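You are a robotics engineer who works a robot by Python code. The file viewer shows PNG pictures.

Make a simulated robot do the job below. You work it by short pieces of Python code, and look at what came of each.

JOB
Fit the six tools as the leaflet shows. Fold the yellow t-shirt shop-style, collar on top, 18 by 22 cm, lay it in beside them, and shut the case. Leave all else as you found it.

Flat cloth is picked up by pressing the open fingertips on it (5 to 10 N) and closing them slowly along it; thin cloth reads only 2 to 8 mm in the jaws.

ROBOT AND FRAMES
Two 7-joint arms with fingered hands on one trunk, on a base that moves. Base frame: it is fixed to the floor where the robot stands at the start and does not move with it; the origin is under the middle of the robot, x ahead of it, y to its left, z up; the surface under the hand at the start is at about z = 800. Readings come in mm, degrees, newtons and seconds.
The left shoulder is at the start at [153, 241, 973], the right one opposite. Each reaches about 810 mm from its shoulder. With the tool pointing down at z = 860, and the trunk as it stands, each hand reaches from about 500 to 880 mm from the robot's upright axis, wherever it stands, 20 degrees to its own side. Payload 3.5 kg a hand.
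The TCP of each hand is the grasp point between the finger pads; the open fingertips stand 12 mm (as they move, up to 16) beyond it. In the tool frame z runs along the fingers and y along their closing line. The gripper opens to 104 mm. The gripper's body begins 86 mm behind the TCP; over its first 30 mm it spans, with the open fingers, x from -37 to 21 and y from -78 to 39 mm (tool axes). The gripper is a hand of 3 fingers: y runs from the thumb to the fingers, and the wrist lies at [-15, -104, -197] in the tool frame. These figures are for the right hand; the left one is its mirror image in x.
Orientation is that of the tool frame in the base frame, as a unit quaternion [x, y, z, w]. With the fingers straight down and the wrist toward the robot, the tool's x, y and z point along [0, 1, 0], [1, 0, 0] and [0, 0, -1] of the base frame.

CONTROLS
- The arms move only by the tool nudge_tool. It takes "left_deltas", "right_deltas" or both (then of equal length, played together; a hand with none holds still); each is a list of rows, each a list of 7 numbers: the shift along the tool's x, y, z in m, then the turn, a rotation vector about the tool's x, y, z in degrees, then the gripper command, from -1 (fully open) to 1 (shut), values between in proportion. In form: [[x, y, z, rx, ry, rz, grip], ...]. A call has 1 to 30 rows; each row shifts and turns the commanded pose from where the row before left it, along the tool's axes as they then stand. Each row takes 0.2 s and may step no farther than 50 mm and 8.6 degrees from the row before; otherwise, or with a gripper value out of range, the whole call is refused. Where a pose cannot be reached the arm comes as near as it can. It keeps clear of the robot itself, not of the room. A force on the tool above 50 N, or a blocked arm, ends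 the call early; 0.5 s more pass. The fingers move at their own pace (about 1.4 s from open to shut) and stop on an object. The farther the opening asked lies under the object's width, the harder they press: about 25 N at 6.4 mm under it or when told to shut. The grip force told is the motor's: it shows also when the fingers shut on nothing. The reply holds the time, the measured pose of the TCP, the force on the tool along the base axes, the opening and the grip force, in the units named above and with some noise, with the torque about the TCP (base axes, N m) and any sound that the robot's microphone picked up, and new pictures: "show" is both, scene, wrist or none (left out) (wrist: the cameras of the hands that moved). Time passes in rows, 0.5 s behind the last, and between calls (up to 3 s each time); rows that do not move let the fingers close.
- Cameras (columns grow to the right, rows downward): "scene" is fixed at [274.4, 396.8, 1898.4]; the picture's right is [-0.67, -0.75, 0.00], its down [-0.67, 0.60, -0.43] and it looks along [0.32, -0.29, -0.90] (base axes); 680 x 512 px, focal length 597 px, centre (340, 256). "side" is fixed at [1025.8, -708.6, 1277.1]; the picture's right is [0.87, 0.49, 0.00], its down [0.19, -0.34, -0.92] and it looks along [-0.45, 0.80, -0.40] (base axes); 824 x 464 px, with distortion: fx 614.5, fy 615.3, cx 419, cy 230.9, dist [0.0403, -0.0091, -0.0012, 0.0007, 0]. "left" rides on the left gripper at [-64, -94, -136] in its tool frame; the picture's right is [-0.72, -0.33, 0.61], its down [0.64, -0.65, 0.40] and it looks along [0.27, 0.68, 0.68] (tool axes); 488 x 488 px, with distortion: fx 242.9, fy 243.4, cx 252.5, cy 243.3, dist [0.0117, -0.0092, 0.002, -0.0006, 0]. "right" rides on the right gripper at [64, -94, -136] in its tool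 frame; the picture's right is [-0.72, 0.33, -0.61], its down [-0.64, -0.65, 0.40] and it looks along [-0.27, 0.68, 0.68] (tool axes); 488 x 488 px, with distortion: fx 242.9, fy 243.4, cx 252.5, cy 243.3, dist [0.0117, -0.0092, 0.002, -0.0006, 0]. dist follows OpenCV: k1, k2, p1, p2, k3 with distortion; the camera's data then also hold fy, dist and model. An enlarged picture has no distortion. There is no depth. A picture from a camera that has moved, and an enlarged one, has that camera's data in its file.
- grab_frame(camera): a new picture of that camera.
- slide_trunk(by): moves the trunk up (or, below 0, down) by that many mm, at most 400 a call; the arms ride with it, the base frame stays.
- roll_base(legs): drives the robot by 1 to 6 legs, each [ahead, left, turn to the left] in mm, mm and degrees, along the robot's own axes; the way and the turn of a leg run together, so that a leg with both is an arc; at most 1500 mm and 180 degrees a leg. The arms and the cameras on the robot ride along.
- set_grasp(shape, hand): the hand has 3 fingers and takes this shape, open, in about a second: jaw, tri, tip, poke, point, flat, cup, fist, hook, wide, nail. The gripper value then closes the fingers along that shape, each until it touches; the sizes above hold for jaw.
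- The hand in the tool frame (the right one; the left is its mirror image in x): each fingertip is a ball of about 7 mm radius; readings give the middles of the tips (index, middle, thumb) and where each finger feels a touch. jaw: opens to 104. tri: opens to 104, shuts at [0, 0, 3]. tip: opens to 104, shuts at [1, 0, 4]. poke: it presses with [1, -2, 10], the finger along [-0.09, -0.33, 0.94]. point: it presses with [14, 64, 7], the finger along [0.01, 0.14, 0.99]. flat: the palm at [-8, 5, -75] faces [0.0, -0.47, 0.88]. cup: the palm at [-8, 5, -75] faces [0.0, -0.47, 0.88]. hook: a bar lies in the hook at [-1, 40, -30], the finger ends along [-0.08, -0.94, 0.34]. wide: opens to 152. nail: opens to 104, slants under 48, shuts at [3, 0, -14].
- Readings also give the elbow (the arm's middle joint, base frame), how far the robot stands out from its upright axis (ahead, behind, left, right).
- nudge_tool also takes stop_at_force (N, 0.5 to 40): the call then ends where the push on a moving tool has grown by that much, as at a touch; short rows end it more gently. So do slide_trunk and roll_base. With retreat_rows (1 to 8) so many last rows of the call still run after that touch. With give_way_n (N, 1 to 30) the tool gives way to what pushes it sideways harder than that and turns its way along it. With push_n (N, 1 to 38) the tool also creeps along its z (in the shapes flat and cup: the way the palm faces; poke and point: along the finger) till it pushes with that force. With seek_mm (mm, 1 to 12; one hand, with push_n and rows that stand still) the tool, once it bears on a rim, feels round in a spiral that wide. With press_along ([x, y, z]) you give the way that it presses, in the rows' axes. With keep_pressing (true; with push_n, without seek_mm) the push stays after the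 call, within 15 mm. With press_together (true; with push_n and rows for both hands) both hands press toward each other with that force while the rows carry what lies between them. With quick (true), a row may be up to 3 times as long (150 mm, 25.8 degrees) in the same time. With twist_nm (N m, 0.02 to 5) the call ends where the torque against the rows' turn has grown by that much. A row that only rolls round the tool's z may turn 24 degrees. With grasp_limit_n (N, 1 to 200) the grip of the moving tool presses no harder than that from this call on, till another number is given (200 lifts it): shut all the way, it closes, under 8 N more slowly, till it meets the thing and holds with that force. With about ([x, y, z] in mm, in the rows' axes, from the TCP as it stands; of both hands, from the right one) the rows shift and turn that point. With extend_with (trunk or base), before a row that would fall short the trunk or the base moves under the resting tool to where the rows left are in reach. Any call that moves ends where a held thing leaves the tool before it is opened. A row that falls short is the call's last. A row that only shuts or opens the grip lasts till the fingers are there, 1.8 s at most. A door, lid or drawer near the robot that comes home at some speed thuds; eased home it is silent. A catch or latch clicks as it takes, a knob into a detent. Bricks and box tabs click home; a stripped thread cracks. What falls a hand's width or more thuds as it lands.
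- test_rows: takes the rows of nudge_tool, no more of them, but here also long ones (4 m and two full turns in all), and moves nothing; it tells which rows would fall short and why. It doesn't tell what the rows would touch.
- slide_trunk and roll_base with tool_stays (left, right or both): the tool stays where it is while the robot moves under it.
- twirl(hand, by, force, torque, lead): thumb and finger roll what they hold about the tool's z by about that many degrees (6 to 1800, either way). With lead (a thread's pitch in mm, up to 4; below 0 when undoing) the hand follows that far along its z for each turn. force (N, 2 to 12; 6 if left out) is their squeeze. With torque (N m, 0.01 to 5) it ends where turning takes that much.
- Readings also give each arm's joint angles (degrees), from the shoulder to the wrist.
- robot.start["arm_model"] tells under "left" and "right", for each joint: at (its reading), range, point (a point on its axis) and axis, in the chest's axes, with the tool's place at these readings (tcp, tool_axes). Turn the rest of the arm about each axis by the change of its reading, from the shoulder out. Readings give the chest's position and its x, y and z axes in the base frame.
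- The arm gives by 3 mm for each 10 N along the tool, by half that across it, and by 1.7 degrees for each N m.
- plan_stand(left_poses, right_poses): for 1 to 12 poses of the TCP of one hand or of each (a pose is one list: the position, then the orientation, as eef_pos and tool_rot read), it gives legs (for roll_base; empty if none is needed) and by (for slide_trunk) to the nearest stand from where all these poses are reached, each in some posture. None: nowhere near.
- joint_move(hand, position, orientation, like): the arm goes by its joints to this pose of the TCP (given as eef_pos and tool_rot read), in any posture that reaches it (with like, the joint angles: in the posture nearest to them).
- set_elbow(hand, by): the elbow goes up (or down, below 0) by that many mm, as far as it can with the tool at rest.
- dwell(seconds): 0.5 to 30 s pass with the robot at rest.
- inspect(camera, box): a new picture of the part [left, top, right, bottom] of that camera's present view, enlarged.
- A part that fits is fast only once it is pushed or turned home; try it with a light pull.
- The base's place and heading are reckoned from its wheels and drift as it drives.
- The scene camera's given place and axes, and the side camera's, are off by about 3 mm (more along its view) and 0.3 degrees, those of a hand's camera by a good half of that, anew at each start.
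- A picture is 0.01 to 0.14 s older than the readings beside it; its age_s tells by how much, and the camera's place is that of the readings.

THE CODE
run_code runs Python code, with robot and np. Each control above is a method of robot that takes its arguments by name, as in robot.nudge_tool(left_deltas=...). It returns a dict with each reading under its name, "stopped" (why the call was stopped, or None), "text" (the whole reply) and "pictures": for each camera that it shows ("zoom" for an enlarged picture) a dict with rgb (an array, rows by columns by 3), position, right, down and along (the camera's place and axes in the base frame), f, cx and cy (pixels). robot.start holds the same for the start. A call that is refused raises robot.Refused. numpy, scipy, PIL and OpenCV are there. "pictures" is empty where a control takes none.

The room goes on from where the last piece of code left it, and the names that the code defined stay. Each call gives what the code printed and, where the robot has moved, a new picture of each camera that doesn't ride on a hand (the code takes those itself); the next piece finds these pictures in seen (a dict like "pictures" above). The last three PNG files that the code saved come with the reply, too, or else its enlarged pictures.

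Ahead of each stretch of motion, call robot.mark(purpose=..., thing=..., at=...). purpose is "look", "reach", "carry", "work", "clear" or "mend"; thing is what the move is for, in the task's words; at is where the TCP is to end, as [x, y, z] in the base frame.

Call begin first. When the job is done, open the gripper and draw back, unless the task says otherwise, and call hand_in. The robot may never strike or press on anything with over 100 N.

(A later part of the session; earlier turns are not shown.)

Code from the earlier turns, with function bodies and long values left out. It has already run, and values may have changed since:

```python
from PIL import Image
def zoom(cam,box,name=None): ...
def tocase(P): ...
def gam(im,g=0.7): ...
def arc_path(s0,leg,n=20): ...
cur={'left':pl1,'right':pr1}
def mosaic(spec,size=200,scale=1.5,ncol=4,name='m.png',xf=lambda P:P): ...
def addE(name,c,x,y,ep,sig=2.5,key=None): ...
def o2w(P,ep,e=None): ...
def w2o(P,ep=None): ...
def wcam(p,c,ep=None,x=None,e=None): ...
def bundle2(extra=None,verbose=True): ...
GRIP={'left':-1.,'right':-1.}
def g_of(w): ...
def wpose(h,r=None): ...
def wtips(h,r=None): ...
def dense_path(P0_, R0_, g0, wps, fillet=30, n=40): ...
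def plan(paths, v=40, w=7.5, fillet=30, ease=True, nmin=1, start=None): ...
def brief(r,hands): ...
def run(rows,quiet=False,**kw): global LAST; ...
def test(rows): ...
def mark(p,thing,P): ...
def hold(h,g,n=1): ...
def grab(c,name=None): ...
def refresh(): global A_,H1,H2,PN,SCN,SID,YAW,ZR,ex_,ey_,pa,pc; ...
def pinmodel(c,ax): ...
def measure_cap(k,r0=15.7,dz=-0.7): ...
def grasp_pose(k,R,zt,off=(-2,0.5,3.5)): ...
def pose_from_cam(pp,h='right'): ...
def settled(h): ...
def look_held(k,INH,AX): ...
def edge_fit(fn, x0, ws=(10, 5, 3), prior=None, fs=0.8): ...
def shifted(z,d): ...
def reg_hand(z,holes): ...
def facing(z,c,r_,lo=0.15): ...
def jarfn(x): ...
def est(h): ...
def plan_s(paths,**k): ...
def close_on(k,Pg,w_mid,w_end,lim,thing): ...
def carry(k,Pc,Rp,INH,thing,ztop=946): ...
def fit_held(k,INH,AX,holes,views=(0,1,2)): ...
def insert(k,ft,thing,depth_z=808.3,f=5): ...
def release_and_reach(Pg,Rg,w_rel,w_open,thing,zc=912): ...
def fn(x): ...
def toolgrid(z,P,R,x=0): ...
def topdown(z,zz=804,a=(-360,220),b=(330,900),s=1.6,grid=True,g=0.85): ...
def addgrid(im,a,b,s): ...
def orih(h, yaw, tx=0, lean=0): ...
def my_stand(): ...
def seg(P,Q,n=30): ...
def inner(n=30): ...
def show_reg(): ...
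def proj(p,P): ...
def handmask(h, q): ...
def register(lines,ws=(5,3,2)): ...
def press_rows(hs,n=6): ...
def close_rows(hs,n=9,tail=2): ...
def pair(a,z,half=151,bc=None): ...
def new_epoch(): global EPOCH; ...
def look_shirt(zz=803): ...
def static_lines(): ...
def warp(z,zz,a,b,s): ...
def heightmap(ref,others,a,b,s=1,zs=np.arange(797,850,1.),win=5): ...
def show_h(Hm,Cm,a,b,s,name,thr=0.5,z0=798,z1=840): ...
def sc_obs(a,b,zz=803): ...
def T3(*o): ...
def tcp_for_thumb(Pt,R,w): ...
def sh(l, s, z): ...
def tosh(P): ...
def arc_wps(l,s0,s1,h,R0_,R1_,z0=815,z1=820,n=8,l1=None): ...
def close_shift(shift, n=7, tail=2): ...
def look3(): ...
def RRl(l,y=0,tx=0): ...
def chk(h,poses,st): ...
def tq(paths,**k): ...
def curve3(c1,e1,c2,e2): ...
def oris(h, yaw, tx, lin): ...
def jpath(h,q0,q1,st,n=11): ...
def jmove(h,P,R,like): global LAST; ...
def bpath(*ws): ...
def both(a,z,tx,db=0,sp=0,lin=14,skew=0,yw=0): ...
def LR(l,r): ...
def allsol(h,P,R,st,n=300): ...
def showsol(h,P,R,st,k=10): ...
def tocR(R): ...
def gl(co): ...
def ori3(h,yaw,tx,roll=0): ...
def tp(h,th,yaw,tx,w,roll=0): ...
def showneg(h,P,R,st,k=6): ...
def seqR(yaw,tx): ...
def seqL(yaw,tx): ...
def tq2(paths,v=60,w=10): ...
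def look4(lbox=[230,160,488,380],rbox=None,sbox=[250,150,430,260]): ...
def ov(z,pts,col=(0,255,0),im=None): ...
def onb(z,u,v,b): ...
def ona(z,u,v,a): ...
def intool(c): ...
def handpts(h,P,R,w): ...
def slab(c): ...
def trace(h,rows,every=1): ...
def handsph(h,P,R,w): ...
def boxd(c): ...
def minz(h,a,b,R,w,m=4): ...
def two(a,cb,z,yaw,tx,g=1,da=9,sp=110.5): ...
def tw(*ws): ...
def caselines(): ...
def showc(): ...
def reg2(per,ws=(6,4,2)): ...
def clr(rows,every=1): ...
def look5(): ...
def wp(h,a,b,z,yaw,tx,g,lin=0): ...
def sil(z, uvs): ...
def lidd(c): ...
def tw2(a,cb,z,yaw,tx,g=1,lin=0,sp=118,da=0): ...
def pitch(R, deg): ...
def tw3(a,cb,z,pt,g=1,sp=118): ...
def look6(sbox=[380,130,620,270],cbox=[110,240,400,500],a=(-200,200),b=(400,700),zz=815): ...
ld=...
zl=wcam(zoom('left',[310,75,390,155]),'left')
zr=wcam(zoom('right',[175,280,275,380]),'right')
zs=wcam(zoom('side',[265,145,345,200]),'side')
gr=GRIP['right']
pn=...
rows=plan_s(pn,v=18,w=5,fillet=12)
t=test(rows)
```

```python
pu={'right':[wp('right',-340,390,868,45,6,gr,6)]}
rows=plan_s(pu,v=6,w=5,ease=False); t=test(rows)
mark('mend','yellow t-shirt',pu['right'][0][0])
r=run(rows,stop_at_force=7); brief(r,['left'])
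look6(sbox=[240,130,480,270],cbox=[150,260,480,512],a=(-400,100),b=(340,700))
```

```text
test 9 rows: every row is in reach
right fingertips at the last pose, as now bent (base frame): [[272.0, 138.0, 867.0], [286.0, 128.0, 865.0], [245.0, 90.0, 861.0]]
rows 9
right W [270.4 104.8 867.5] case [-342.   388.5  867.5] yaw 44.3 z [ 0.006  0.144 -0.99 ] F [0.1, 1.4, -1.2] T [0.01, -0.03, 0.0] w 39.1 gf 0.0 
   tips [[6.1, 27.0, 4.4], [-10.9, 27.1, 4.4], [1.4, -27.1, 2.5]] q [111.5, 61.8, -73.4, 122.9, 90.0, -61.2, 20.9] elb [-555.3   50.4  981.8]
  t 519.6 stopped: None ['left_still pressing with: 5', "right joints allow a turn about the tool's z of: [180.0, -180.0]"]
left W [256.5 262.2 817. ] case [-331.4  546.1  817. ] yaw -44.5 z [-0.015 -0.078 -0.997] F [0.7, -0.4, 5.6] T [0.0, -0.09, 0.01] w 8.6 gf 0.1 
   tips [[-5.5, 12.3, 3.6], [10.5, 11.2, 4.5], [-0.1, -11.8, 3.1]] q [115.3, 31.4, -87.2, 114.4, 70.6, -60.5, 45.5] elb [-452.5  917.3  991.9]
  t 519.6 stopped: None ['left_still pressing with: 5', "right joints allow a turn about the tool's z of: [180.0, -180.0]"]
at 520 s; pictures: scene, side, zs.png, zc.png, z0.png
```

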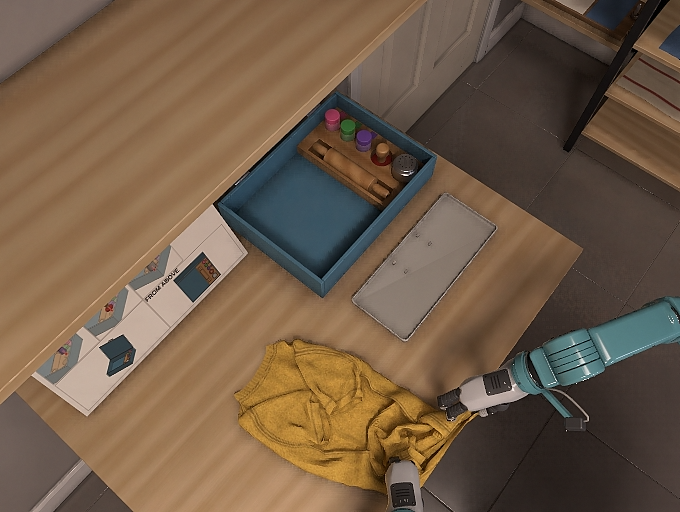

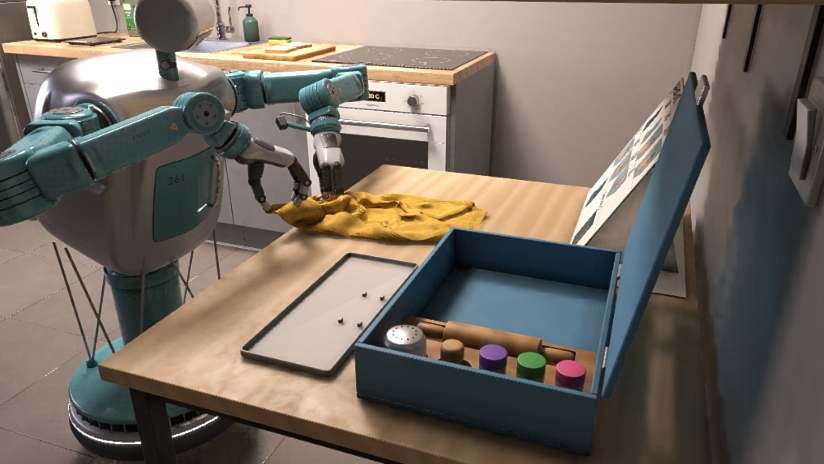

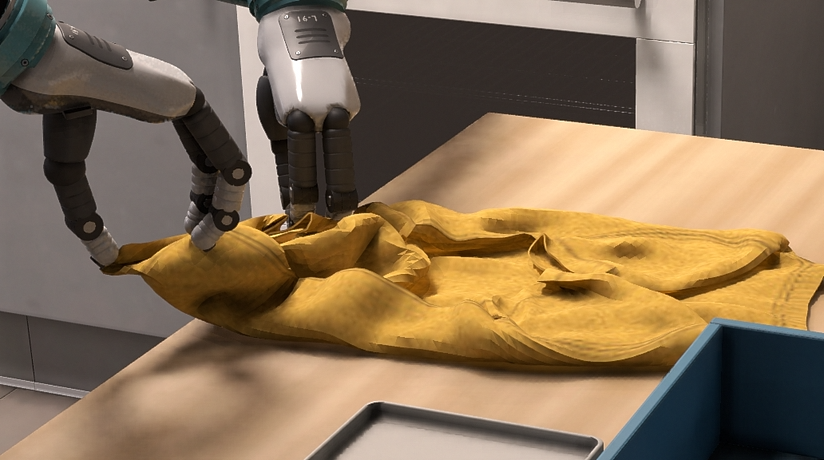

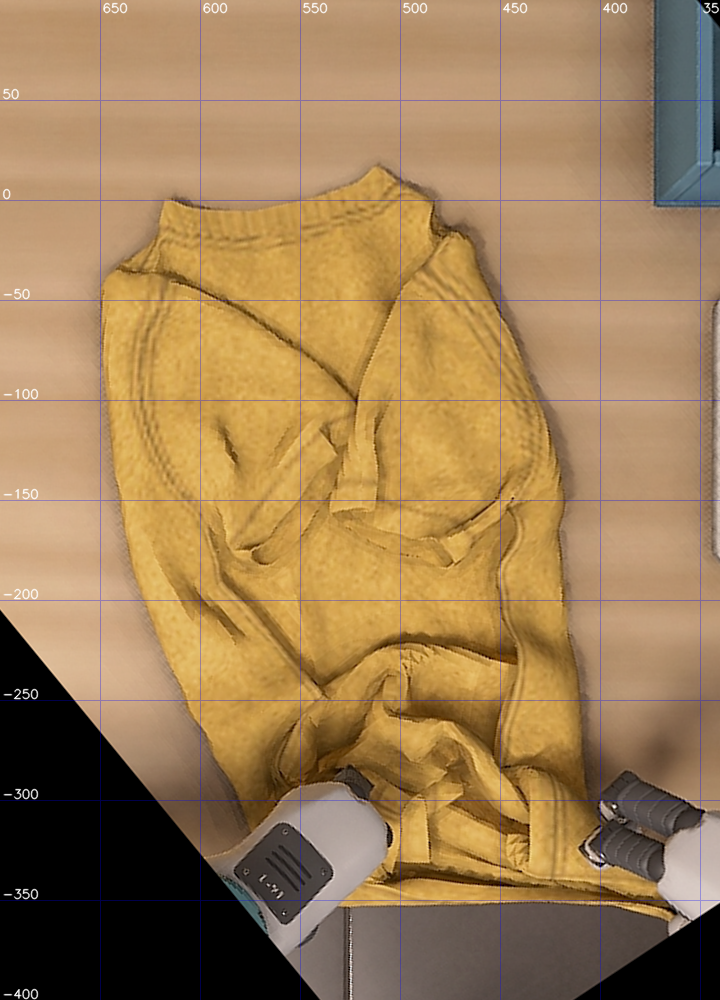

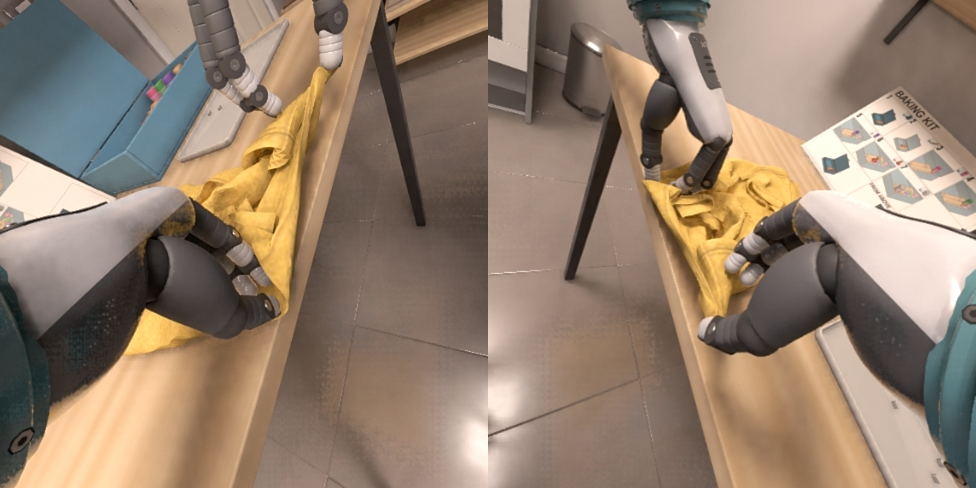

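```python
pu={'right':[wp('right',-345,370,877,45,6,gr,6)]}
rows=plan_s(pu,v=3.5,w=5,ease=False)
r=run(rows,stop_at_force=6); brief(r,['left'])
zs=wcam(zoom('side',[225,150,345,240]),'side'); Image.fromarray(gam(zs['rgb'],0.55)).save('a2.png')
zl=wcam(zoom('left',[280,20,380,120]),'left'); grab('left'); Image.fromarray(np.hstack([gam(zl['rgb'],0.7),gam(cur['left']['rgb'],0.8)])).save('a1.png')
```

```text
rows 7
right W [270.1  87.5 877.9] case [-344.8  371.4  877.9] yaw 44.7 z [-0.002  0.156 -0.988] F [-0.4, 3.9, -1.9] T [0.05, -0.03, -0.04] w 38.0 gf 0.1 
   tips [[6.1, 27.0, 4.4], [-10.9, 27.1, 4.4], [-0.3, -27.9, 3.8]] q [111.6, 64.8, -71.7, 122.1, 94.5, -62.0, 16.5] elb [-571.1   43.4  980.3]
  t 522.0 stopped: None ['left_still pressing with: 5', "right joints allow a turn about the tool's z of: [180.0, -180.0]"]
left W [257.2 260.5 816.8] case [-331.   544.3  816.8] yaw -44.8 z [-0.019 -0.079 -0.997] F [0.0, -2.0, 6.1] T [-0.03, -0.05, -0.07] w 8.3 gf 0.1 
   tips [[-5.5, 11.6, 3.9], [11.1, 12.1, 4.2], [-0.1, -11.8, 3.1]] q [115.3, 31.2, -87.2, 114.3, 70.8, -60.4, 45.2] elb [-454.8  918.4  991.4]
  t 522.0 stopped: None ['left_still pressing with: 5', "right joints allow a turn about the tool's z of: [180.0, -180.0]"]
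at 523 s; pictures: scene, side, a2.png, a1.png
```

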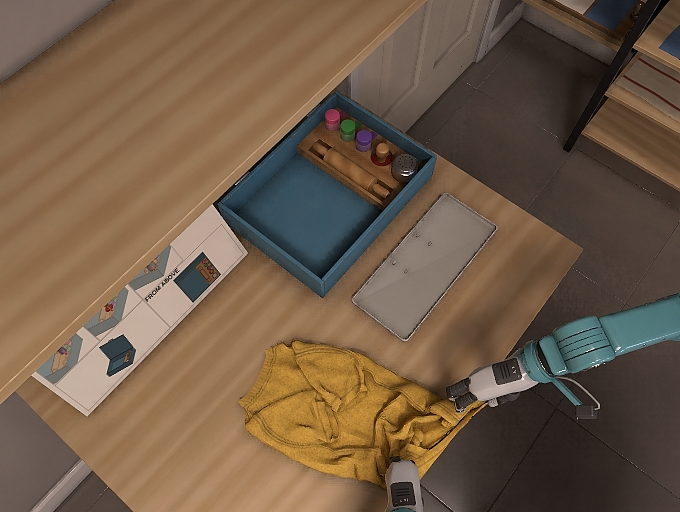

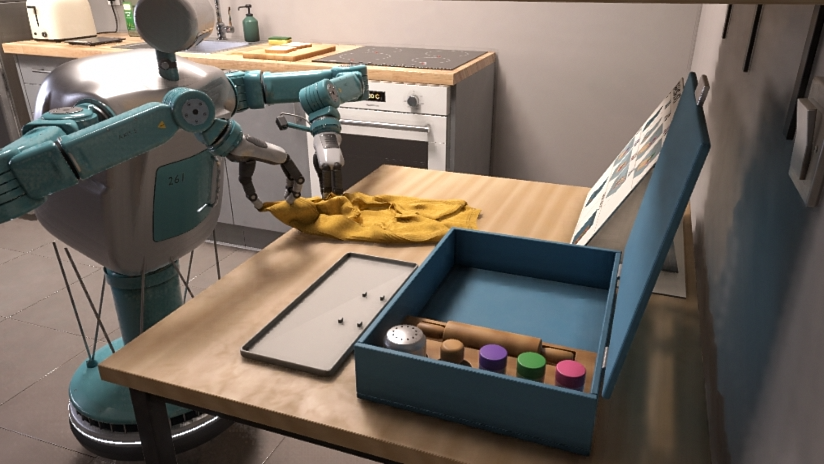

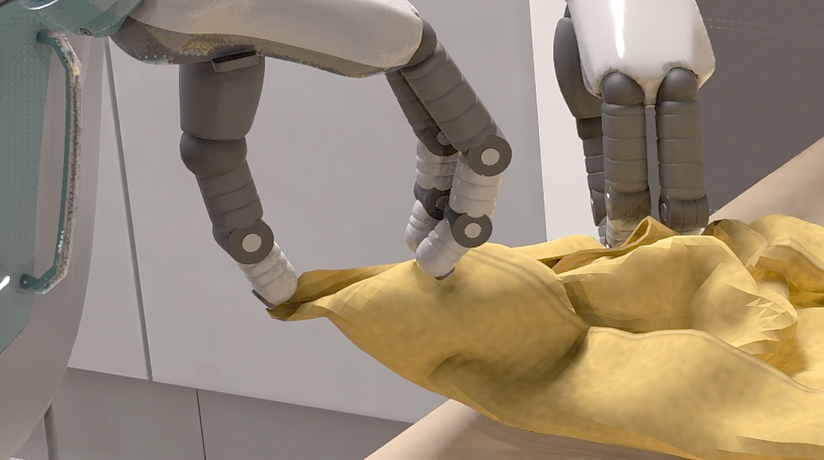

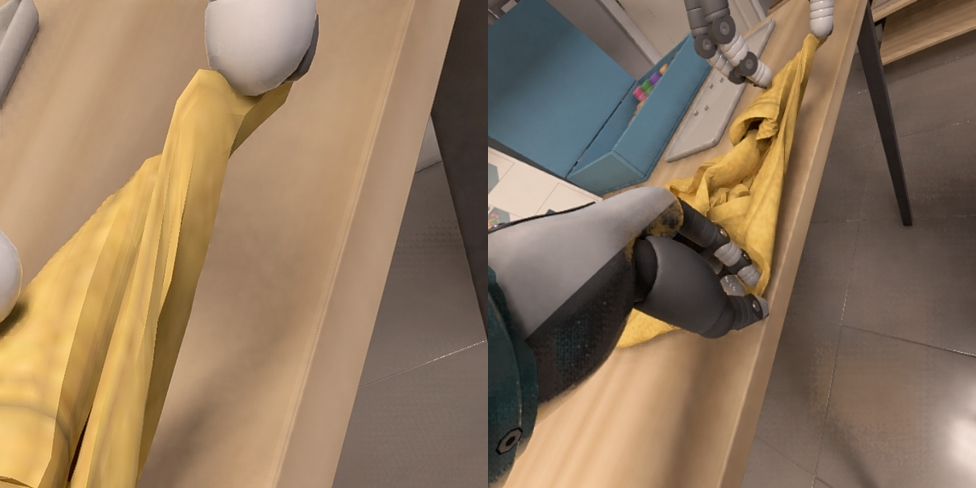

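```python
th=tocase(wtips('right')[2]); print(th)
w0=38
pu={'right':[tp('right',th+[0,0,2],78,36,w0),tp('right',th+[-1,-8,6],80,40,w0)]}
rows=plan_s(pu,v=4,w=6,fillet=2,ease=False); t=test(rows)
if 'every row' in t['text']:
    r=run(rows,stop_at_force=5); brief(r,['left'])
    zs=wcam(zoom('side',[195,150,345,250]),'side'); Image.fromarray(gam(zs['rgb'],0.55)).save('a2.png')
    zl=wcam(zoom('left',[280,0,380,100]),'left'); grab('left'); Image.fromarray(np.hstack([gam(zl['rgb'],0.7),gam(cur['left']['rgb'],0.8)])).save('a1.png')
```

```text
[-364.4  352.3  871. ]
test 10 rows: every row is in reach
right fingertips at the last pose, as now bent (base frame): [[239.0, 103.0, 912.0], [256.0, 103.0, 912.0], [246.0, 60.0, 877.0]]
rows 10
right W [253.8  75.1 897.4] case [-362.9  361.7  897.4] yaw 80.0 z [ 0.112  0.638 -0.762] F [0.9, 4.7, -1.7] T [0.04, -0.03, -0.01] w 38.4 gf 0.0 
   tips [[5.6, 25.8, 4.0], [-10.9, 27.1, 4.4], [-1.4, -27.8, 3.0]] q [85.3, 75.0, -58.0, 112.1, 151.5, -49.3, -67.1] elb [-624.    19.8  942.7]
  t 525.4 stopped: None ['left_still pressing with: 5', "right joints allow a turn about the tool's z of: [30.0, -150.0]"]
left W [256.5 262.  814.2] case [-331.5  545.9  814.2] yaw -44.8 z [-0.019 -0.079 -0.997] F [0.1, -3.5, 6.6] T [-0.07, -0.09, -0.02] w 7.8 gf 0.0 
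   tips [[-5.8, 12.2, 3.9], [11.3, 10.5, 4.0], [-0.1, -11.8, 3.1]] q [115.0, 31.3, -87.3, 114.3, 70.6, -60.3, 45.2] elb [-454.3  918.3  989. ]
  t 525.4 stopped: None ['left_still pressing with: 5', "right joints allow a turn about the tool's z of: [30.0, -150.0]"]
at 526 s; pictures: scene, side, a2.png, a1.png
```

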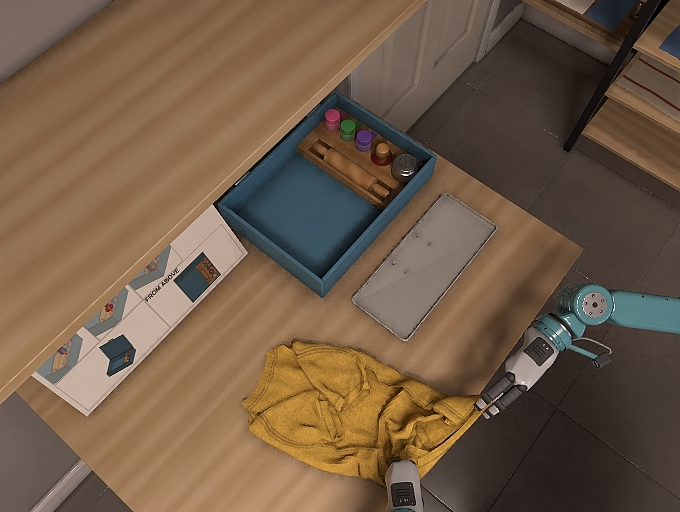

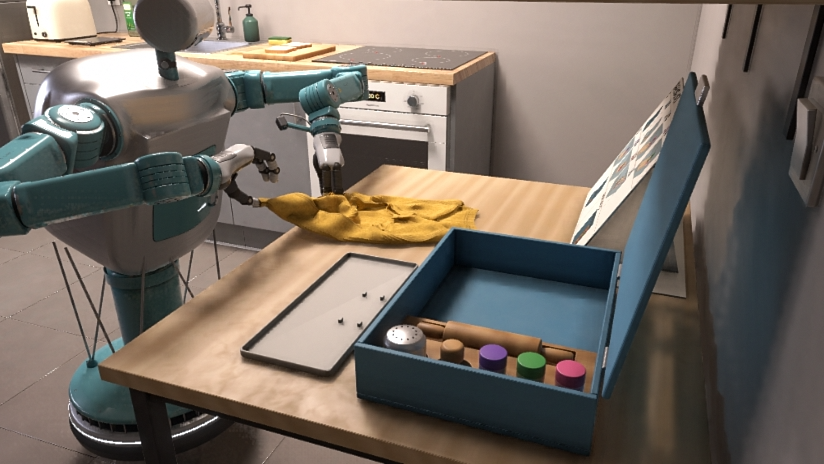

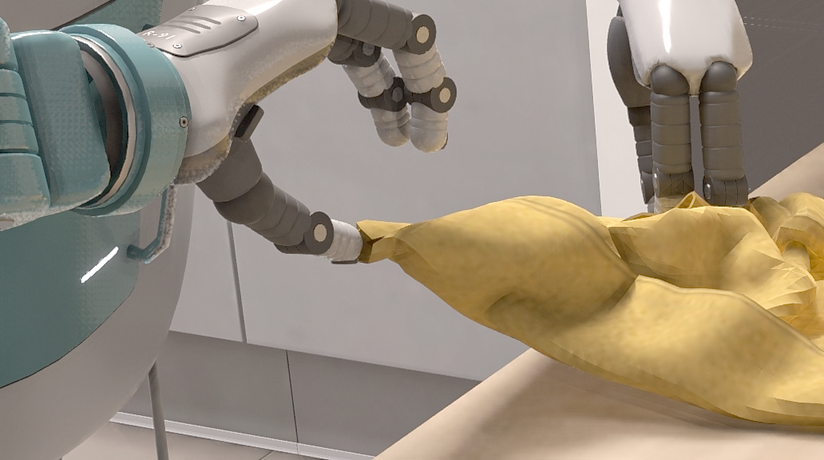

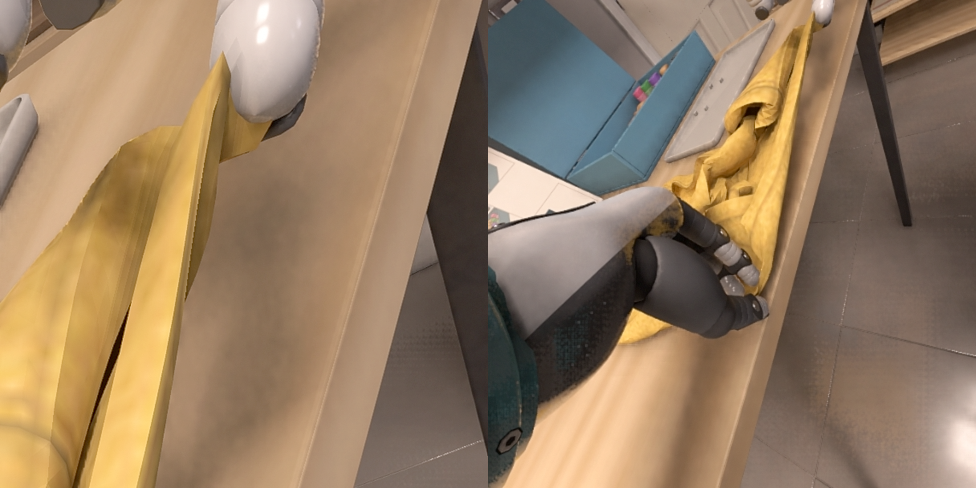

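```python
zs=wcam(zoom('side',[235,185,290,220]),'side'); Image.fromarray(gam(zs['rgb'],0.5)).save('a2.png')
zr=wcam(zoom('right',[180,290,262,372]),'right'); zl=wcam(zoom('left',[305,0,355,50]),'left'); Image.fromarray(np.hstack([gam(zl['rgb'],0.7),gam(zr['rgb'],0.7)])).save('a1.png')
```

```text
at 526 s; pictures: a2.png, a1.png
```

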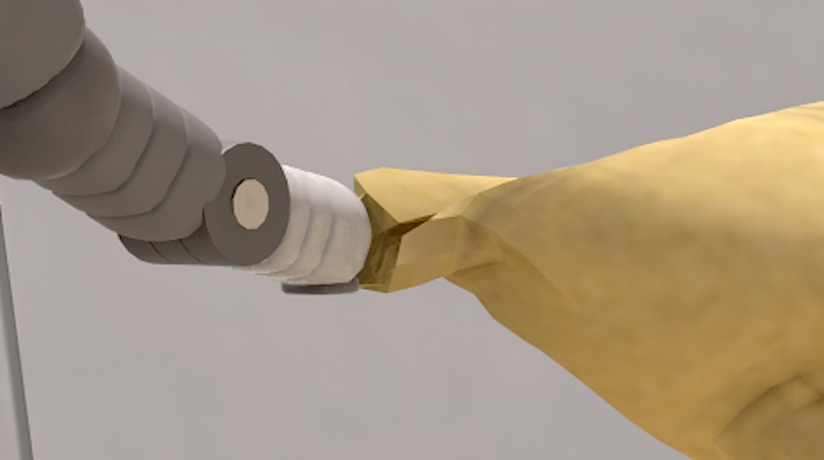

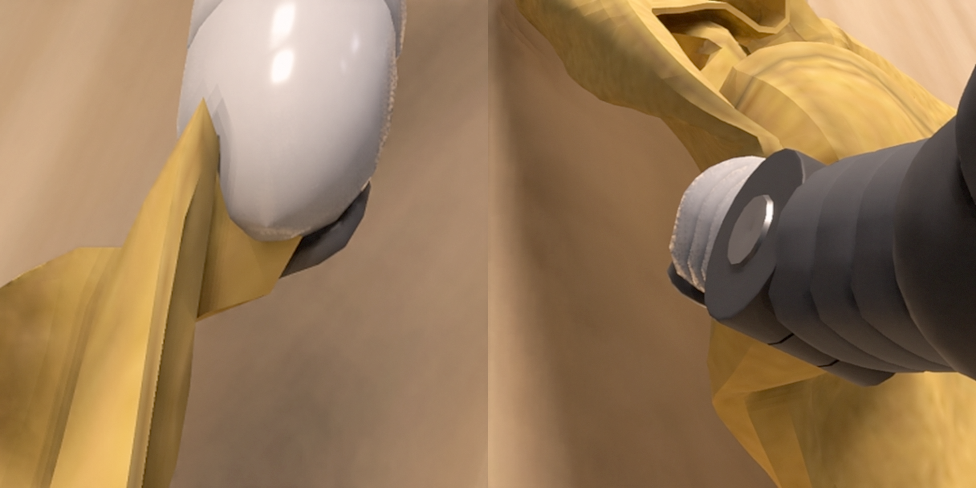

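```python
r=run(press_rows(['left'],4),push_n=16,keep_pressing=True)
th=tocase(wtips('right')[2]); print(th)
pu={'right':[tp('right',th+[-3,-26,8],82,40,w0)]}
rows=plan_s(pu,v=4,w=6,ease=False); t=test(rows)
if 'every row' in t['text']:
    r=run(rows,stop_at_force=9); brief(r,['left'])
    zs=wcam(zoom('side',[195,150,345,250]),'side'); Image.fromarray(gam(zs['rgb'],0.55)).save('a2.png')
```

```text
rows 4
left W [256.4 261.3 813.7] case [-331.7  545.3  813.7] yaw -44.8 z [-0.009 -0.085 -0.996] F [1.2, -1.5, 16.9] T [0.01, -0.26, -0.06] w 7.2 gf 0.0 
   tips [[-5.8, 9.3, 4.4], [11.5, 10.1, 3.2], [-0.1, -11.8, 3.1]] q [114.6, 31.3, -87.4, 114.4, 69.5, -59.9, 45.5] elb [-452.6  920.8  992.2]
  t 527.0 stopped: None ['left_mean force: [0.72, -3.03, 13.06]', 'left_still pressing with: 16', 'right_mean force: [0.44, 3.8, -1.78]', "left joints allow a turn about the tool's z of: [180.0, -150.0]"]
[-366.6  343.1  877.4]
test 8 rows: every row is in reach
right fingertips at the last pose, as now bent (base frame): [[239.0, 75.0, 919.0], [256.0, 77.0, 920.0], [246.0, 34.0, 887.0]]
rows 8
right W [253.9  51.6 906.4] case [-366.4  338.5  906.4] yaw 82.1 z [ 0.086  0.632 -0.77 ] F [1.0, 10.3, -4.6] T [0.22, 0.04, 0.06] w 36.5 gf 0.0 
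   tips [[5.6, 25.8, 4.0], [-10.9, 27.1, 4.4], [-0.5, -26.4, 2.4]] q [85.3, 76.3, -56.1, 108.4, 153.8, -56.4, -68.8] elb [-630.5   15.   946.1]
  t 529.3 stopped: None ['left_still pressing with: 16', "right joints allow a turn about the tool's z of: [40.0, -140.0]"]
left W [256.7 258.8 814.3] case [-331.8  542.8  814.3] yaw -45.1 z [-0.012 -0.09  -0.996] F [-0.5, -8.5, 17.2] T [-0.1, -0.23, -0.11] w 8.5 gf 0.2 
   tips [[-4.7, 12.0, 4.6], [11.0, 13.2, 4.1], [-0.1, -11.8, 3.1]] q [114.6, 31.1, -87.2, 114.5, 69.6, -59.8, 45.6] elb [-452.6  920.8  992.2]
  t 529.3 stopped: None ['left_still pressing with: 16', "right joints allow a turn about the tool's z of: [40.0, -140.0]"]
at 530 s; pictures: scene, side, a2.png
```

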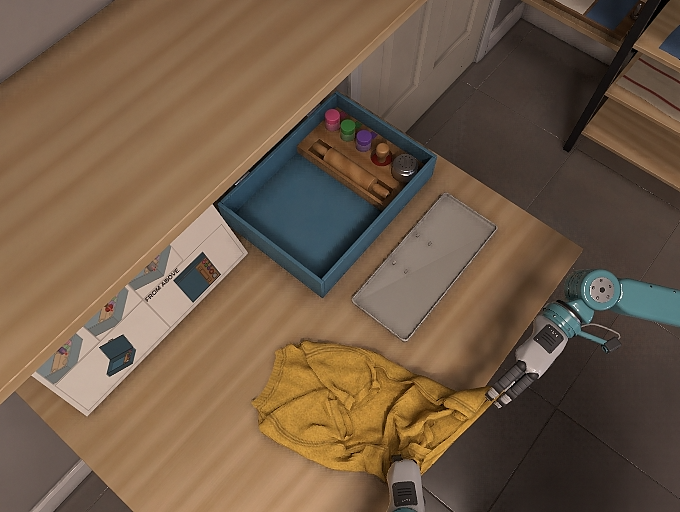

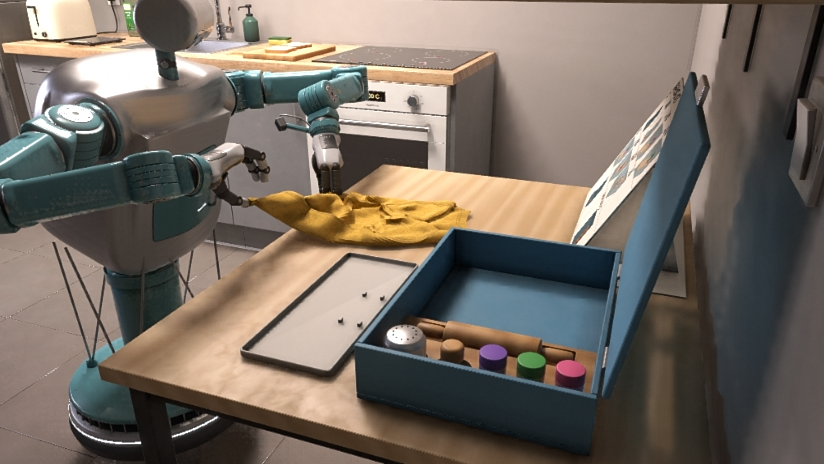

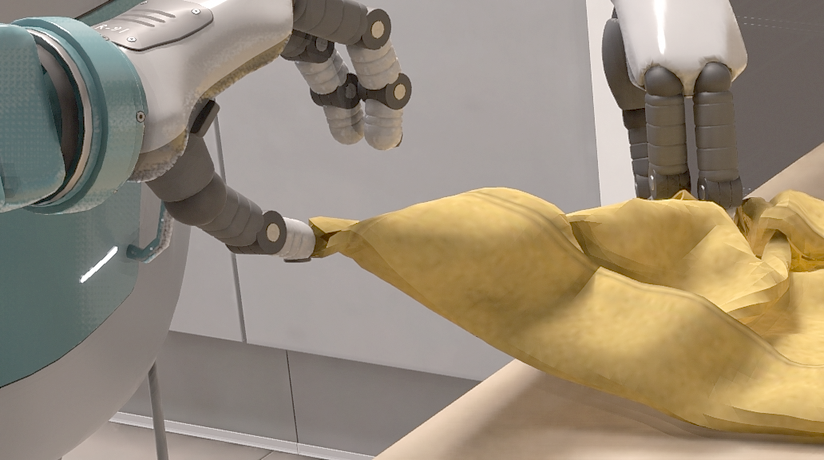

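```python
pu={'right':[tp('right',(-372,425,860),85,24,w0)]}
rows=plan_s(pu,v=22,w=6); t=test(rows)
mark('mend','yellow t-shirt',pu['right'][0][0])
r=run(rows)
pu={'left':[wp('left',-325,550,860,48,4,g_of(8),4),wp('left',-270,530,905,55,4,g_of(8),4)]}
rows=plan_s(pu,v=22,w=6); t=test(rows); r=run(rows)
look6(sbox=[240,130,520,290],cbox=[150,260,480,512],a=(-400,100),b=(340,700))
```

```text
test 7 rows: every row is in reach
right fingertips at the last pose, as now bent (base frame): [[216.0, 185.0, 881.0], [233.0, 187.0, 882.0], [226.0, 136.0, 862.0]]
rows 7
right W [234.7 155.5 876.8] case [-369.4  444.1  876.8] yaw 84.6 z [ 0.038  0.402 -0.915] F [0.0, 0.6, 0.5] T [-0.01, 0.01, 0.03] w 37.8 gf 0.1 
   tips [[5.6, 25.8, 4.0], [-10.9, 27.1, 4.4], [-0.5, -27.7, 3.6]] q [101.3, 59.0, -68.5, 115.7, 123.1, -50.9, -37.1] elb [-545.8   59.1  946.8]
  t 532.5 stopped: None ['left_still pressing with: 16', "right joints allow a turn about the tool's z of: [220.0, -160.0]"]
test 7 rows: every row is in reach
left fingertips at the last pose, as now bent (base frame): [[311.0, 252.0, 890.0], [323.0, 264.0, 889.0], [298.0, 272.0, 890.0]]
rows 7
left W [322.  257.8 892.8] case [-267.5  531.8  892.8] yaw -54.5 z [-0.04  -0.087 -0.995] F [-0.2, 0.2, -0.5] T [0.03, 0.0, 0.04] w 8.3 gf 0.0 
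   tips [[-6.3, 11.0, 4.3], [11.5, 12.2, 4.1], [0.4, -12.5, 2.8]] q [119.5, 23.5, -79.6, 89.3, 92.1, -63.6, 14.6] elb [-441.5  881.9 1014. ]
  t 534.5 stopped: None ["left joints allow a turn about the tool's z of: [70.0, -140.0]"]
at 534 s; pictures: scene, side, zs.png, zc.png, z0.png
```

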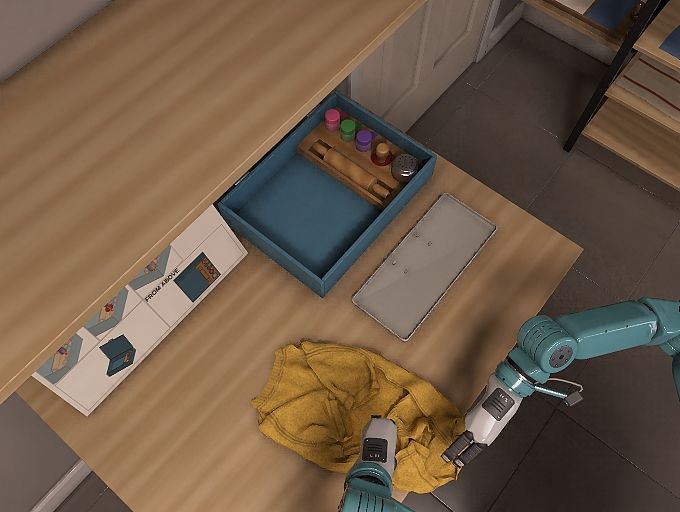

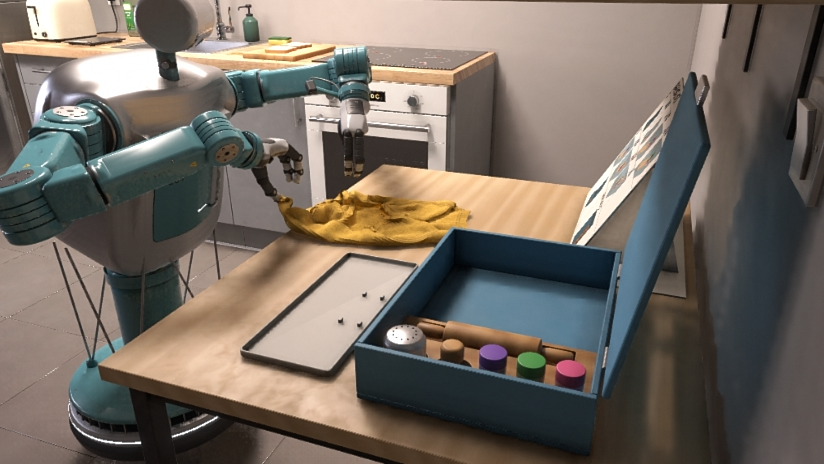

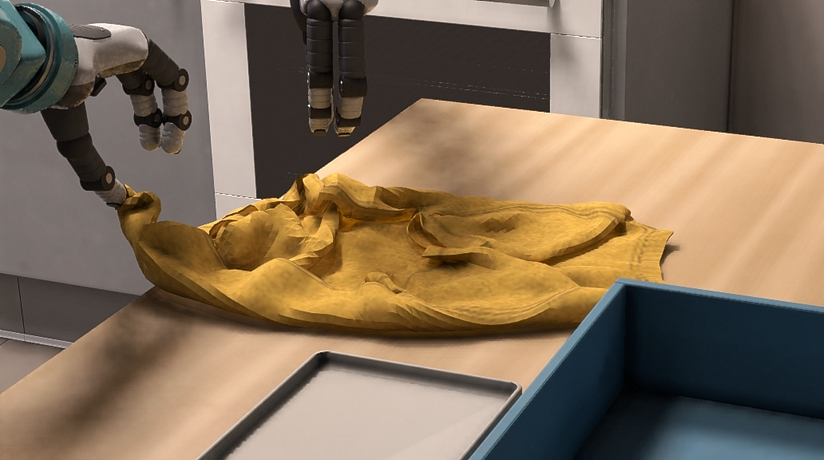

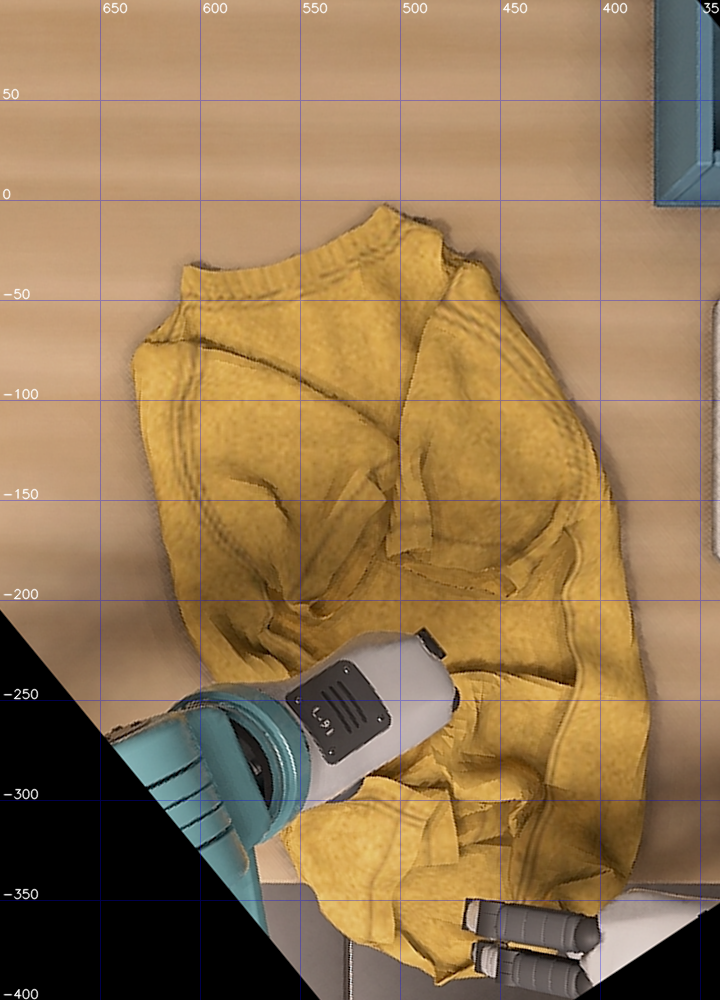

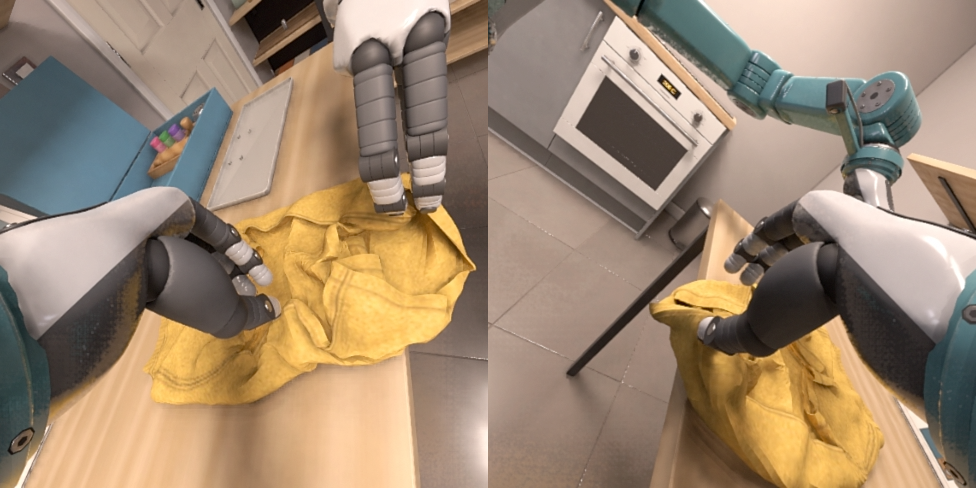

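```python
pn={'left':[wp('left',-278,440,875,75,2,g_of(8),2),wp('left',-288,404,850,85,0,g_of(8),0),wp('left',-288,404,818,85,0,g_of(8),0)],
    'right':[tp('right',(-384,418,856),90,18,w0),tp('right',(-392,412,848),95,12,w0),tp('right',(-394,410,845),97,10,w0)]}
pu={'right':[tp('right',(-436,408,838),98,10,w0)]}
tq2({'right':pn['right']+pu['right']})
rows=plan_s(pn,v=18,w=6,fillet=12); t=test(rows); clr(rows,2)
```

```text
3 every row is in reach
test 11 rows: every row is in reach
left fingertips at the last pose, as now bent (base frame): [[307.0, 124.0, 814.0], [324.0, 127.0, 814.0], [307.0, 148.0, 815.0]]
right fingertips at the last pose, as now bent (base frame): [[182.0, 170.0, 855.0], [198.0, 176.0, 855.0], [203.0, 121.0, 846.0]]
0 r [-369.0, 444.0, 874.0] 337.9 l [-269.0, 522.0, 892.0] 263.5 between 77
2 r [-375.0, 443.0, 871.0] 340.4 l [-273.0, 488.0, 885.0] 253.3 between 66
4 r [-381.0, 442.0, 869.0] 342.6 l [-276.0, 454.0, 878.0] 249.5 between 52
6 r [-389.0, 440.0, 863.0] 344.8 l [-282.0, 424.0, 864.0] 253.6 between 43
8 r [-395.0, 437.0, 856.0] 346.0 l [-288.0, 404.0, 838.0] 254.0 between 19
10 r [-397.0, 436.0, 854.0] 346.0 l [-288.0, 404.0, 818.0] 250.8 between 12
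at 534 s; pictures: scene, side
```

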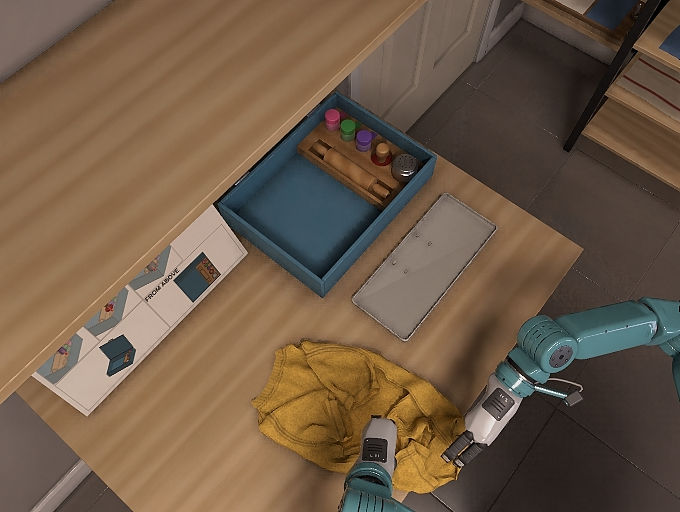

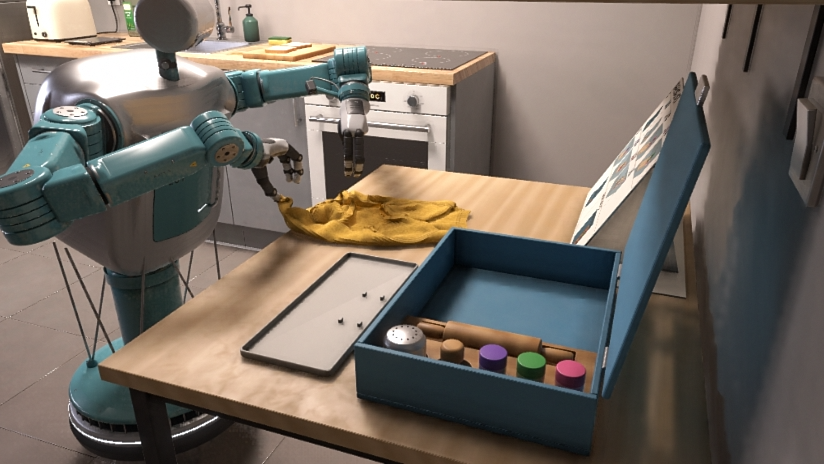

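```python
pn={'left':[wp('left',-272,440,875,77,2,g_of(8),2),wp('left',-276,404,850,88,0,g_of(8),0),wp('left',-276,404,817,88,0,g_of(8),0)],
    'right':[tp('right',(-386,418,856),90,18,w0),tp('right',(-396,412,848),95,12,w0),tp('right',(-398,410,845),97,10,w0)]}
rows=plan_s(pn,v=18,w=6,fillet=12); t=test(rows); clr(rows,5)
if 'every row' in t['text']:
    mark('mend','yellow t-shirt',pn['left'][-1][0])
    r=run(rows)
    r=run(press_rows(['left'],5),push_n=12,keep_pressing=True)
    pu={'right':[tp('right',(-440,408,840),98,10,w0)]}
    rows=plan_s(pu,v=5,w=6,ease=False); t=test(rows)
    r=run(rows,stop_at_force=7); brief(r,['left'])
    look6(sbox=[190,130,450,290],cbox=[150,260,480,512],a=(-450,50),b=(340,700))
```

```text
test 11 rows: every row is in reach
left fingertips at the last pose, as now bent (base frame): [[318.0, 126.0, 813.0], [335.0, 129.0, 813.0], [319.0, 150.0, 814.0]]
right fingertips at the last pose, as now bent (base frame): [[178.0, 170.0, 855.0], [194.0, 176.0, 855.0], [199.0, 121.0, 846.0]]
0 r [-369.0, 444.0, 874.0] 338.1 l [-268.0, 522.0, 892.0] 263.1 between 78
5 r [-386.0, 442.0, 867.0] 345.8 l [-272.0, 438.0, 873.0] 245.2 between 58
10 r [-401.0, 436.0, 854.0] 349.8 l [-276.0, 404.0, 817.0] 240.1 between 24
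rows 11
left W [331.9 130.9 817.6] case [-277.2  404.8  817.6] yaw -87.9 z [-0.001 -0.008 -1.   ] F [-0.9, 0.8, 0.6] T [-0.01, 0.01, 0.0] w 8.3 gf 0.1 
   tips [[-6.3, 11.0, 4.3], [11.2, 11.4, 3.8], [0.4, -12.5, 2.8]] q [114.8, -3.5, -85.3, 57.3, 108.1, -62.4, -30.8] elb [-425.9  737.8  989.5]
right W [202.8 141.2 855.3] case [-403.2  434.9  855.3] yaw 96.8 z [-0.019  0.168 -0.986] F [-0.2, -0.3, 0.2] T [0.02, -0.01, 0.01] w 37.8 gf 0.0 
   tips [[5.6, 25.8, 4.0], [-10.9, 27.1, 4.4], [-0.5, -27.7, 3.6]] q [106.4, 53.9, -71.2, 116.0, 120.5, -65.7, -37.4] elb [-524.2   78.2  960.1]
  t 537.7 stopped: None ["left joints allow a turn about the tool's z of: [20.0, -70.0]", "right joints allow a turn about the tool's z of: [190.0, -130.0]"]
rows 5
left W [333.2 130.4 814.2] case [-276.   404.1  814.2] yaw -87.8 z [ 0.005 -0.01  -1.   ] F [1.6, 1.5, 12.5] T [0.09, 0.0, 0.02] w 7.6 gf 0.1 
   tips [[-6.4, 9.8, 4.3], [10.6, 11.2, 3.2], [0.4, -12.5, 2.8]] q [114.3, -3.5, -85.3, 57.4, 107.7, -61.9, -30.9] elb [-426.3  736.7  984.9]
  t 539.3 stopped: None ['left_mean force: [0.59, 1.03, 10.05]', 'left_still pressing with: 12', 'right_mean force: [0.18, -0.05, 0.1]', "left joints allow a turn about the tool's z of: [20.0, -70.0]"]
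test 9 rows: every row is in reach
right fingertips at the last pose, as now bent (base frame): [[138.0, 160.0, 848.0], [154.0, 167.0, 849.0], [160.0, 112.0, 839.0]]
rows 9
right W [165.  133.6 847.8] case [-441.6  433.1  847.8] yaw 98.1 z [-0.023  0.178 -0.984] F [5.4, 0.4, -0.5] T [0.06, -0.01, 0.15] w 37.9 gf 0.0 
   tips [[5.6, 25.8, 4.0], [-10.9, 27.1, 4.4], [-1.7, -28.5, 2.8]] q [104.4, 58.5, -70.1, 125.1, 119.8, -62.9, -34.8] elb [-542.1   60.9  955.3]
  t 541.6 stopped: None ['left_still pressing with: 12', "right joints allow a turn about the tool's z of: [40.0, -170.0]"]
left W [331.2 129.3 815.2] case [-278.   403.4  815.2] yaw -88.1 z [-0.001 -0.008 -1.   ] F [-3.0, 0.3, 9.8] T [-0.07, -0.01, -0.06] w 11.6 gf 9.9 
   tips [[-7.1, 10.1, 3.6], [11.2, 10.2, 3.6], [-0.8, -11.4, 1.9]] q [114.4, -3.5, -85.3, 57.7, 107.7, -62.0, -30.7] elb [-426.3  736.7  984.9]
  t 541.6 stopped: None ['left_still pressing with: 12', "right joints allow a turn about the tool's z of: [40.0, -170.0]"]
at 542 s; pictures: scene, side, zs.png, zc.png, z0.png
```

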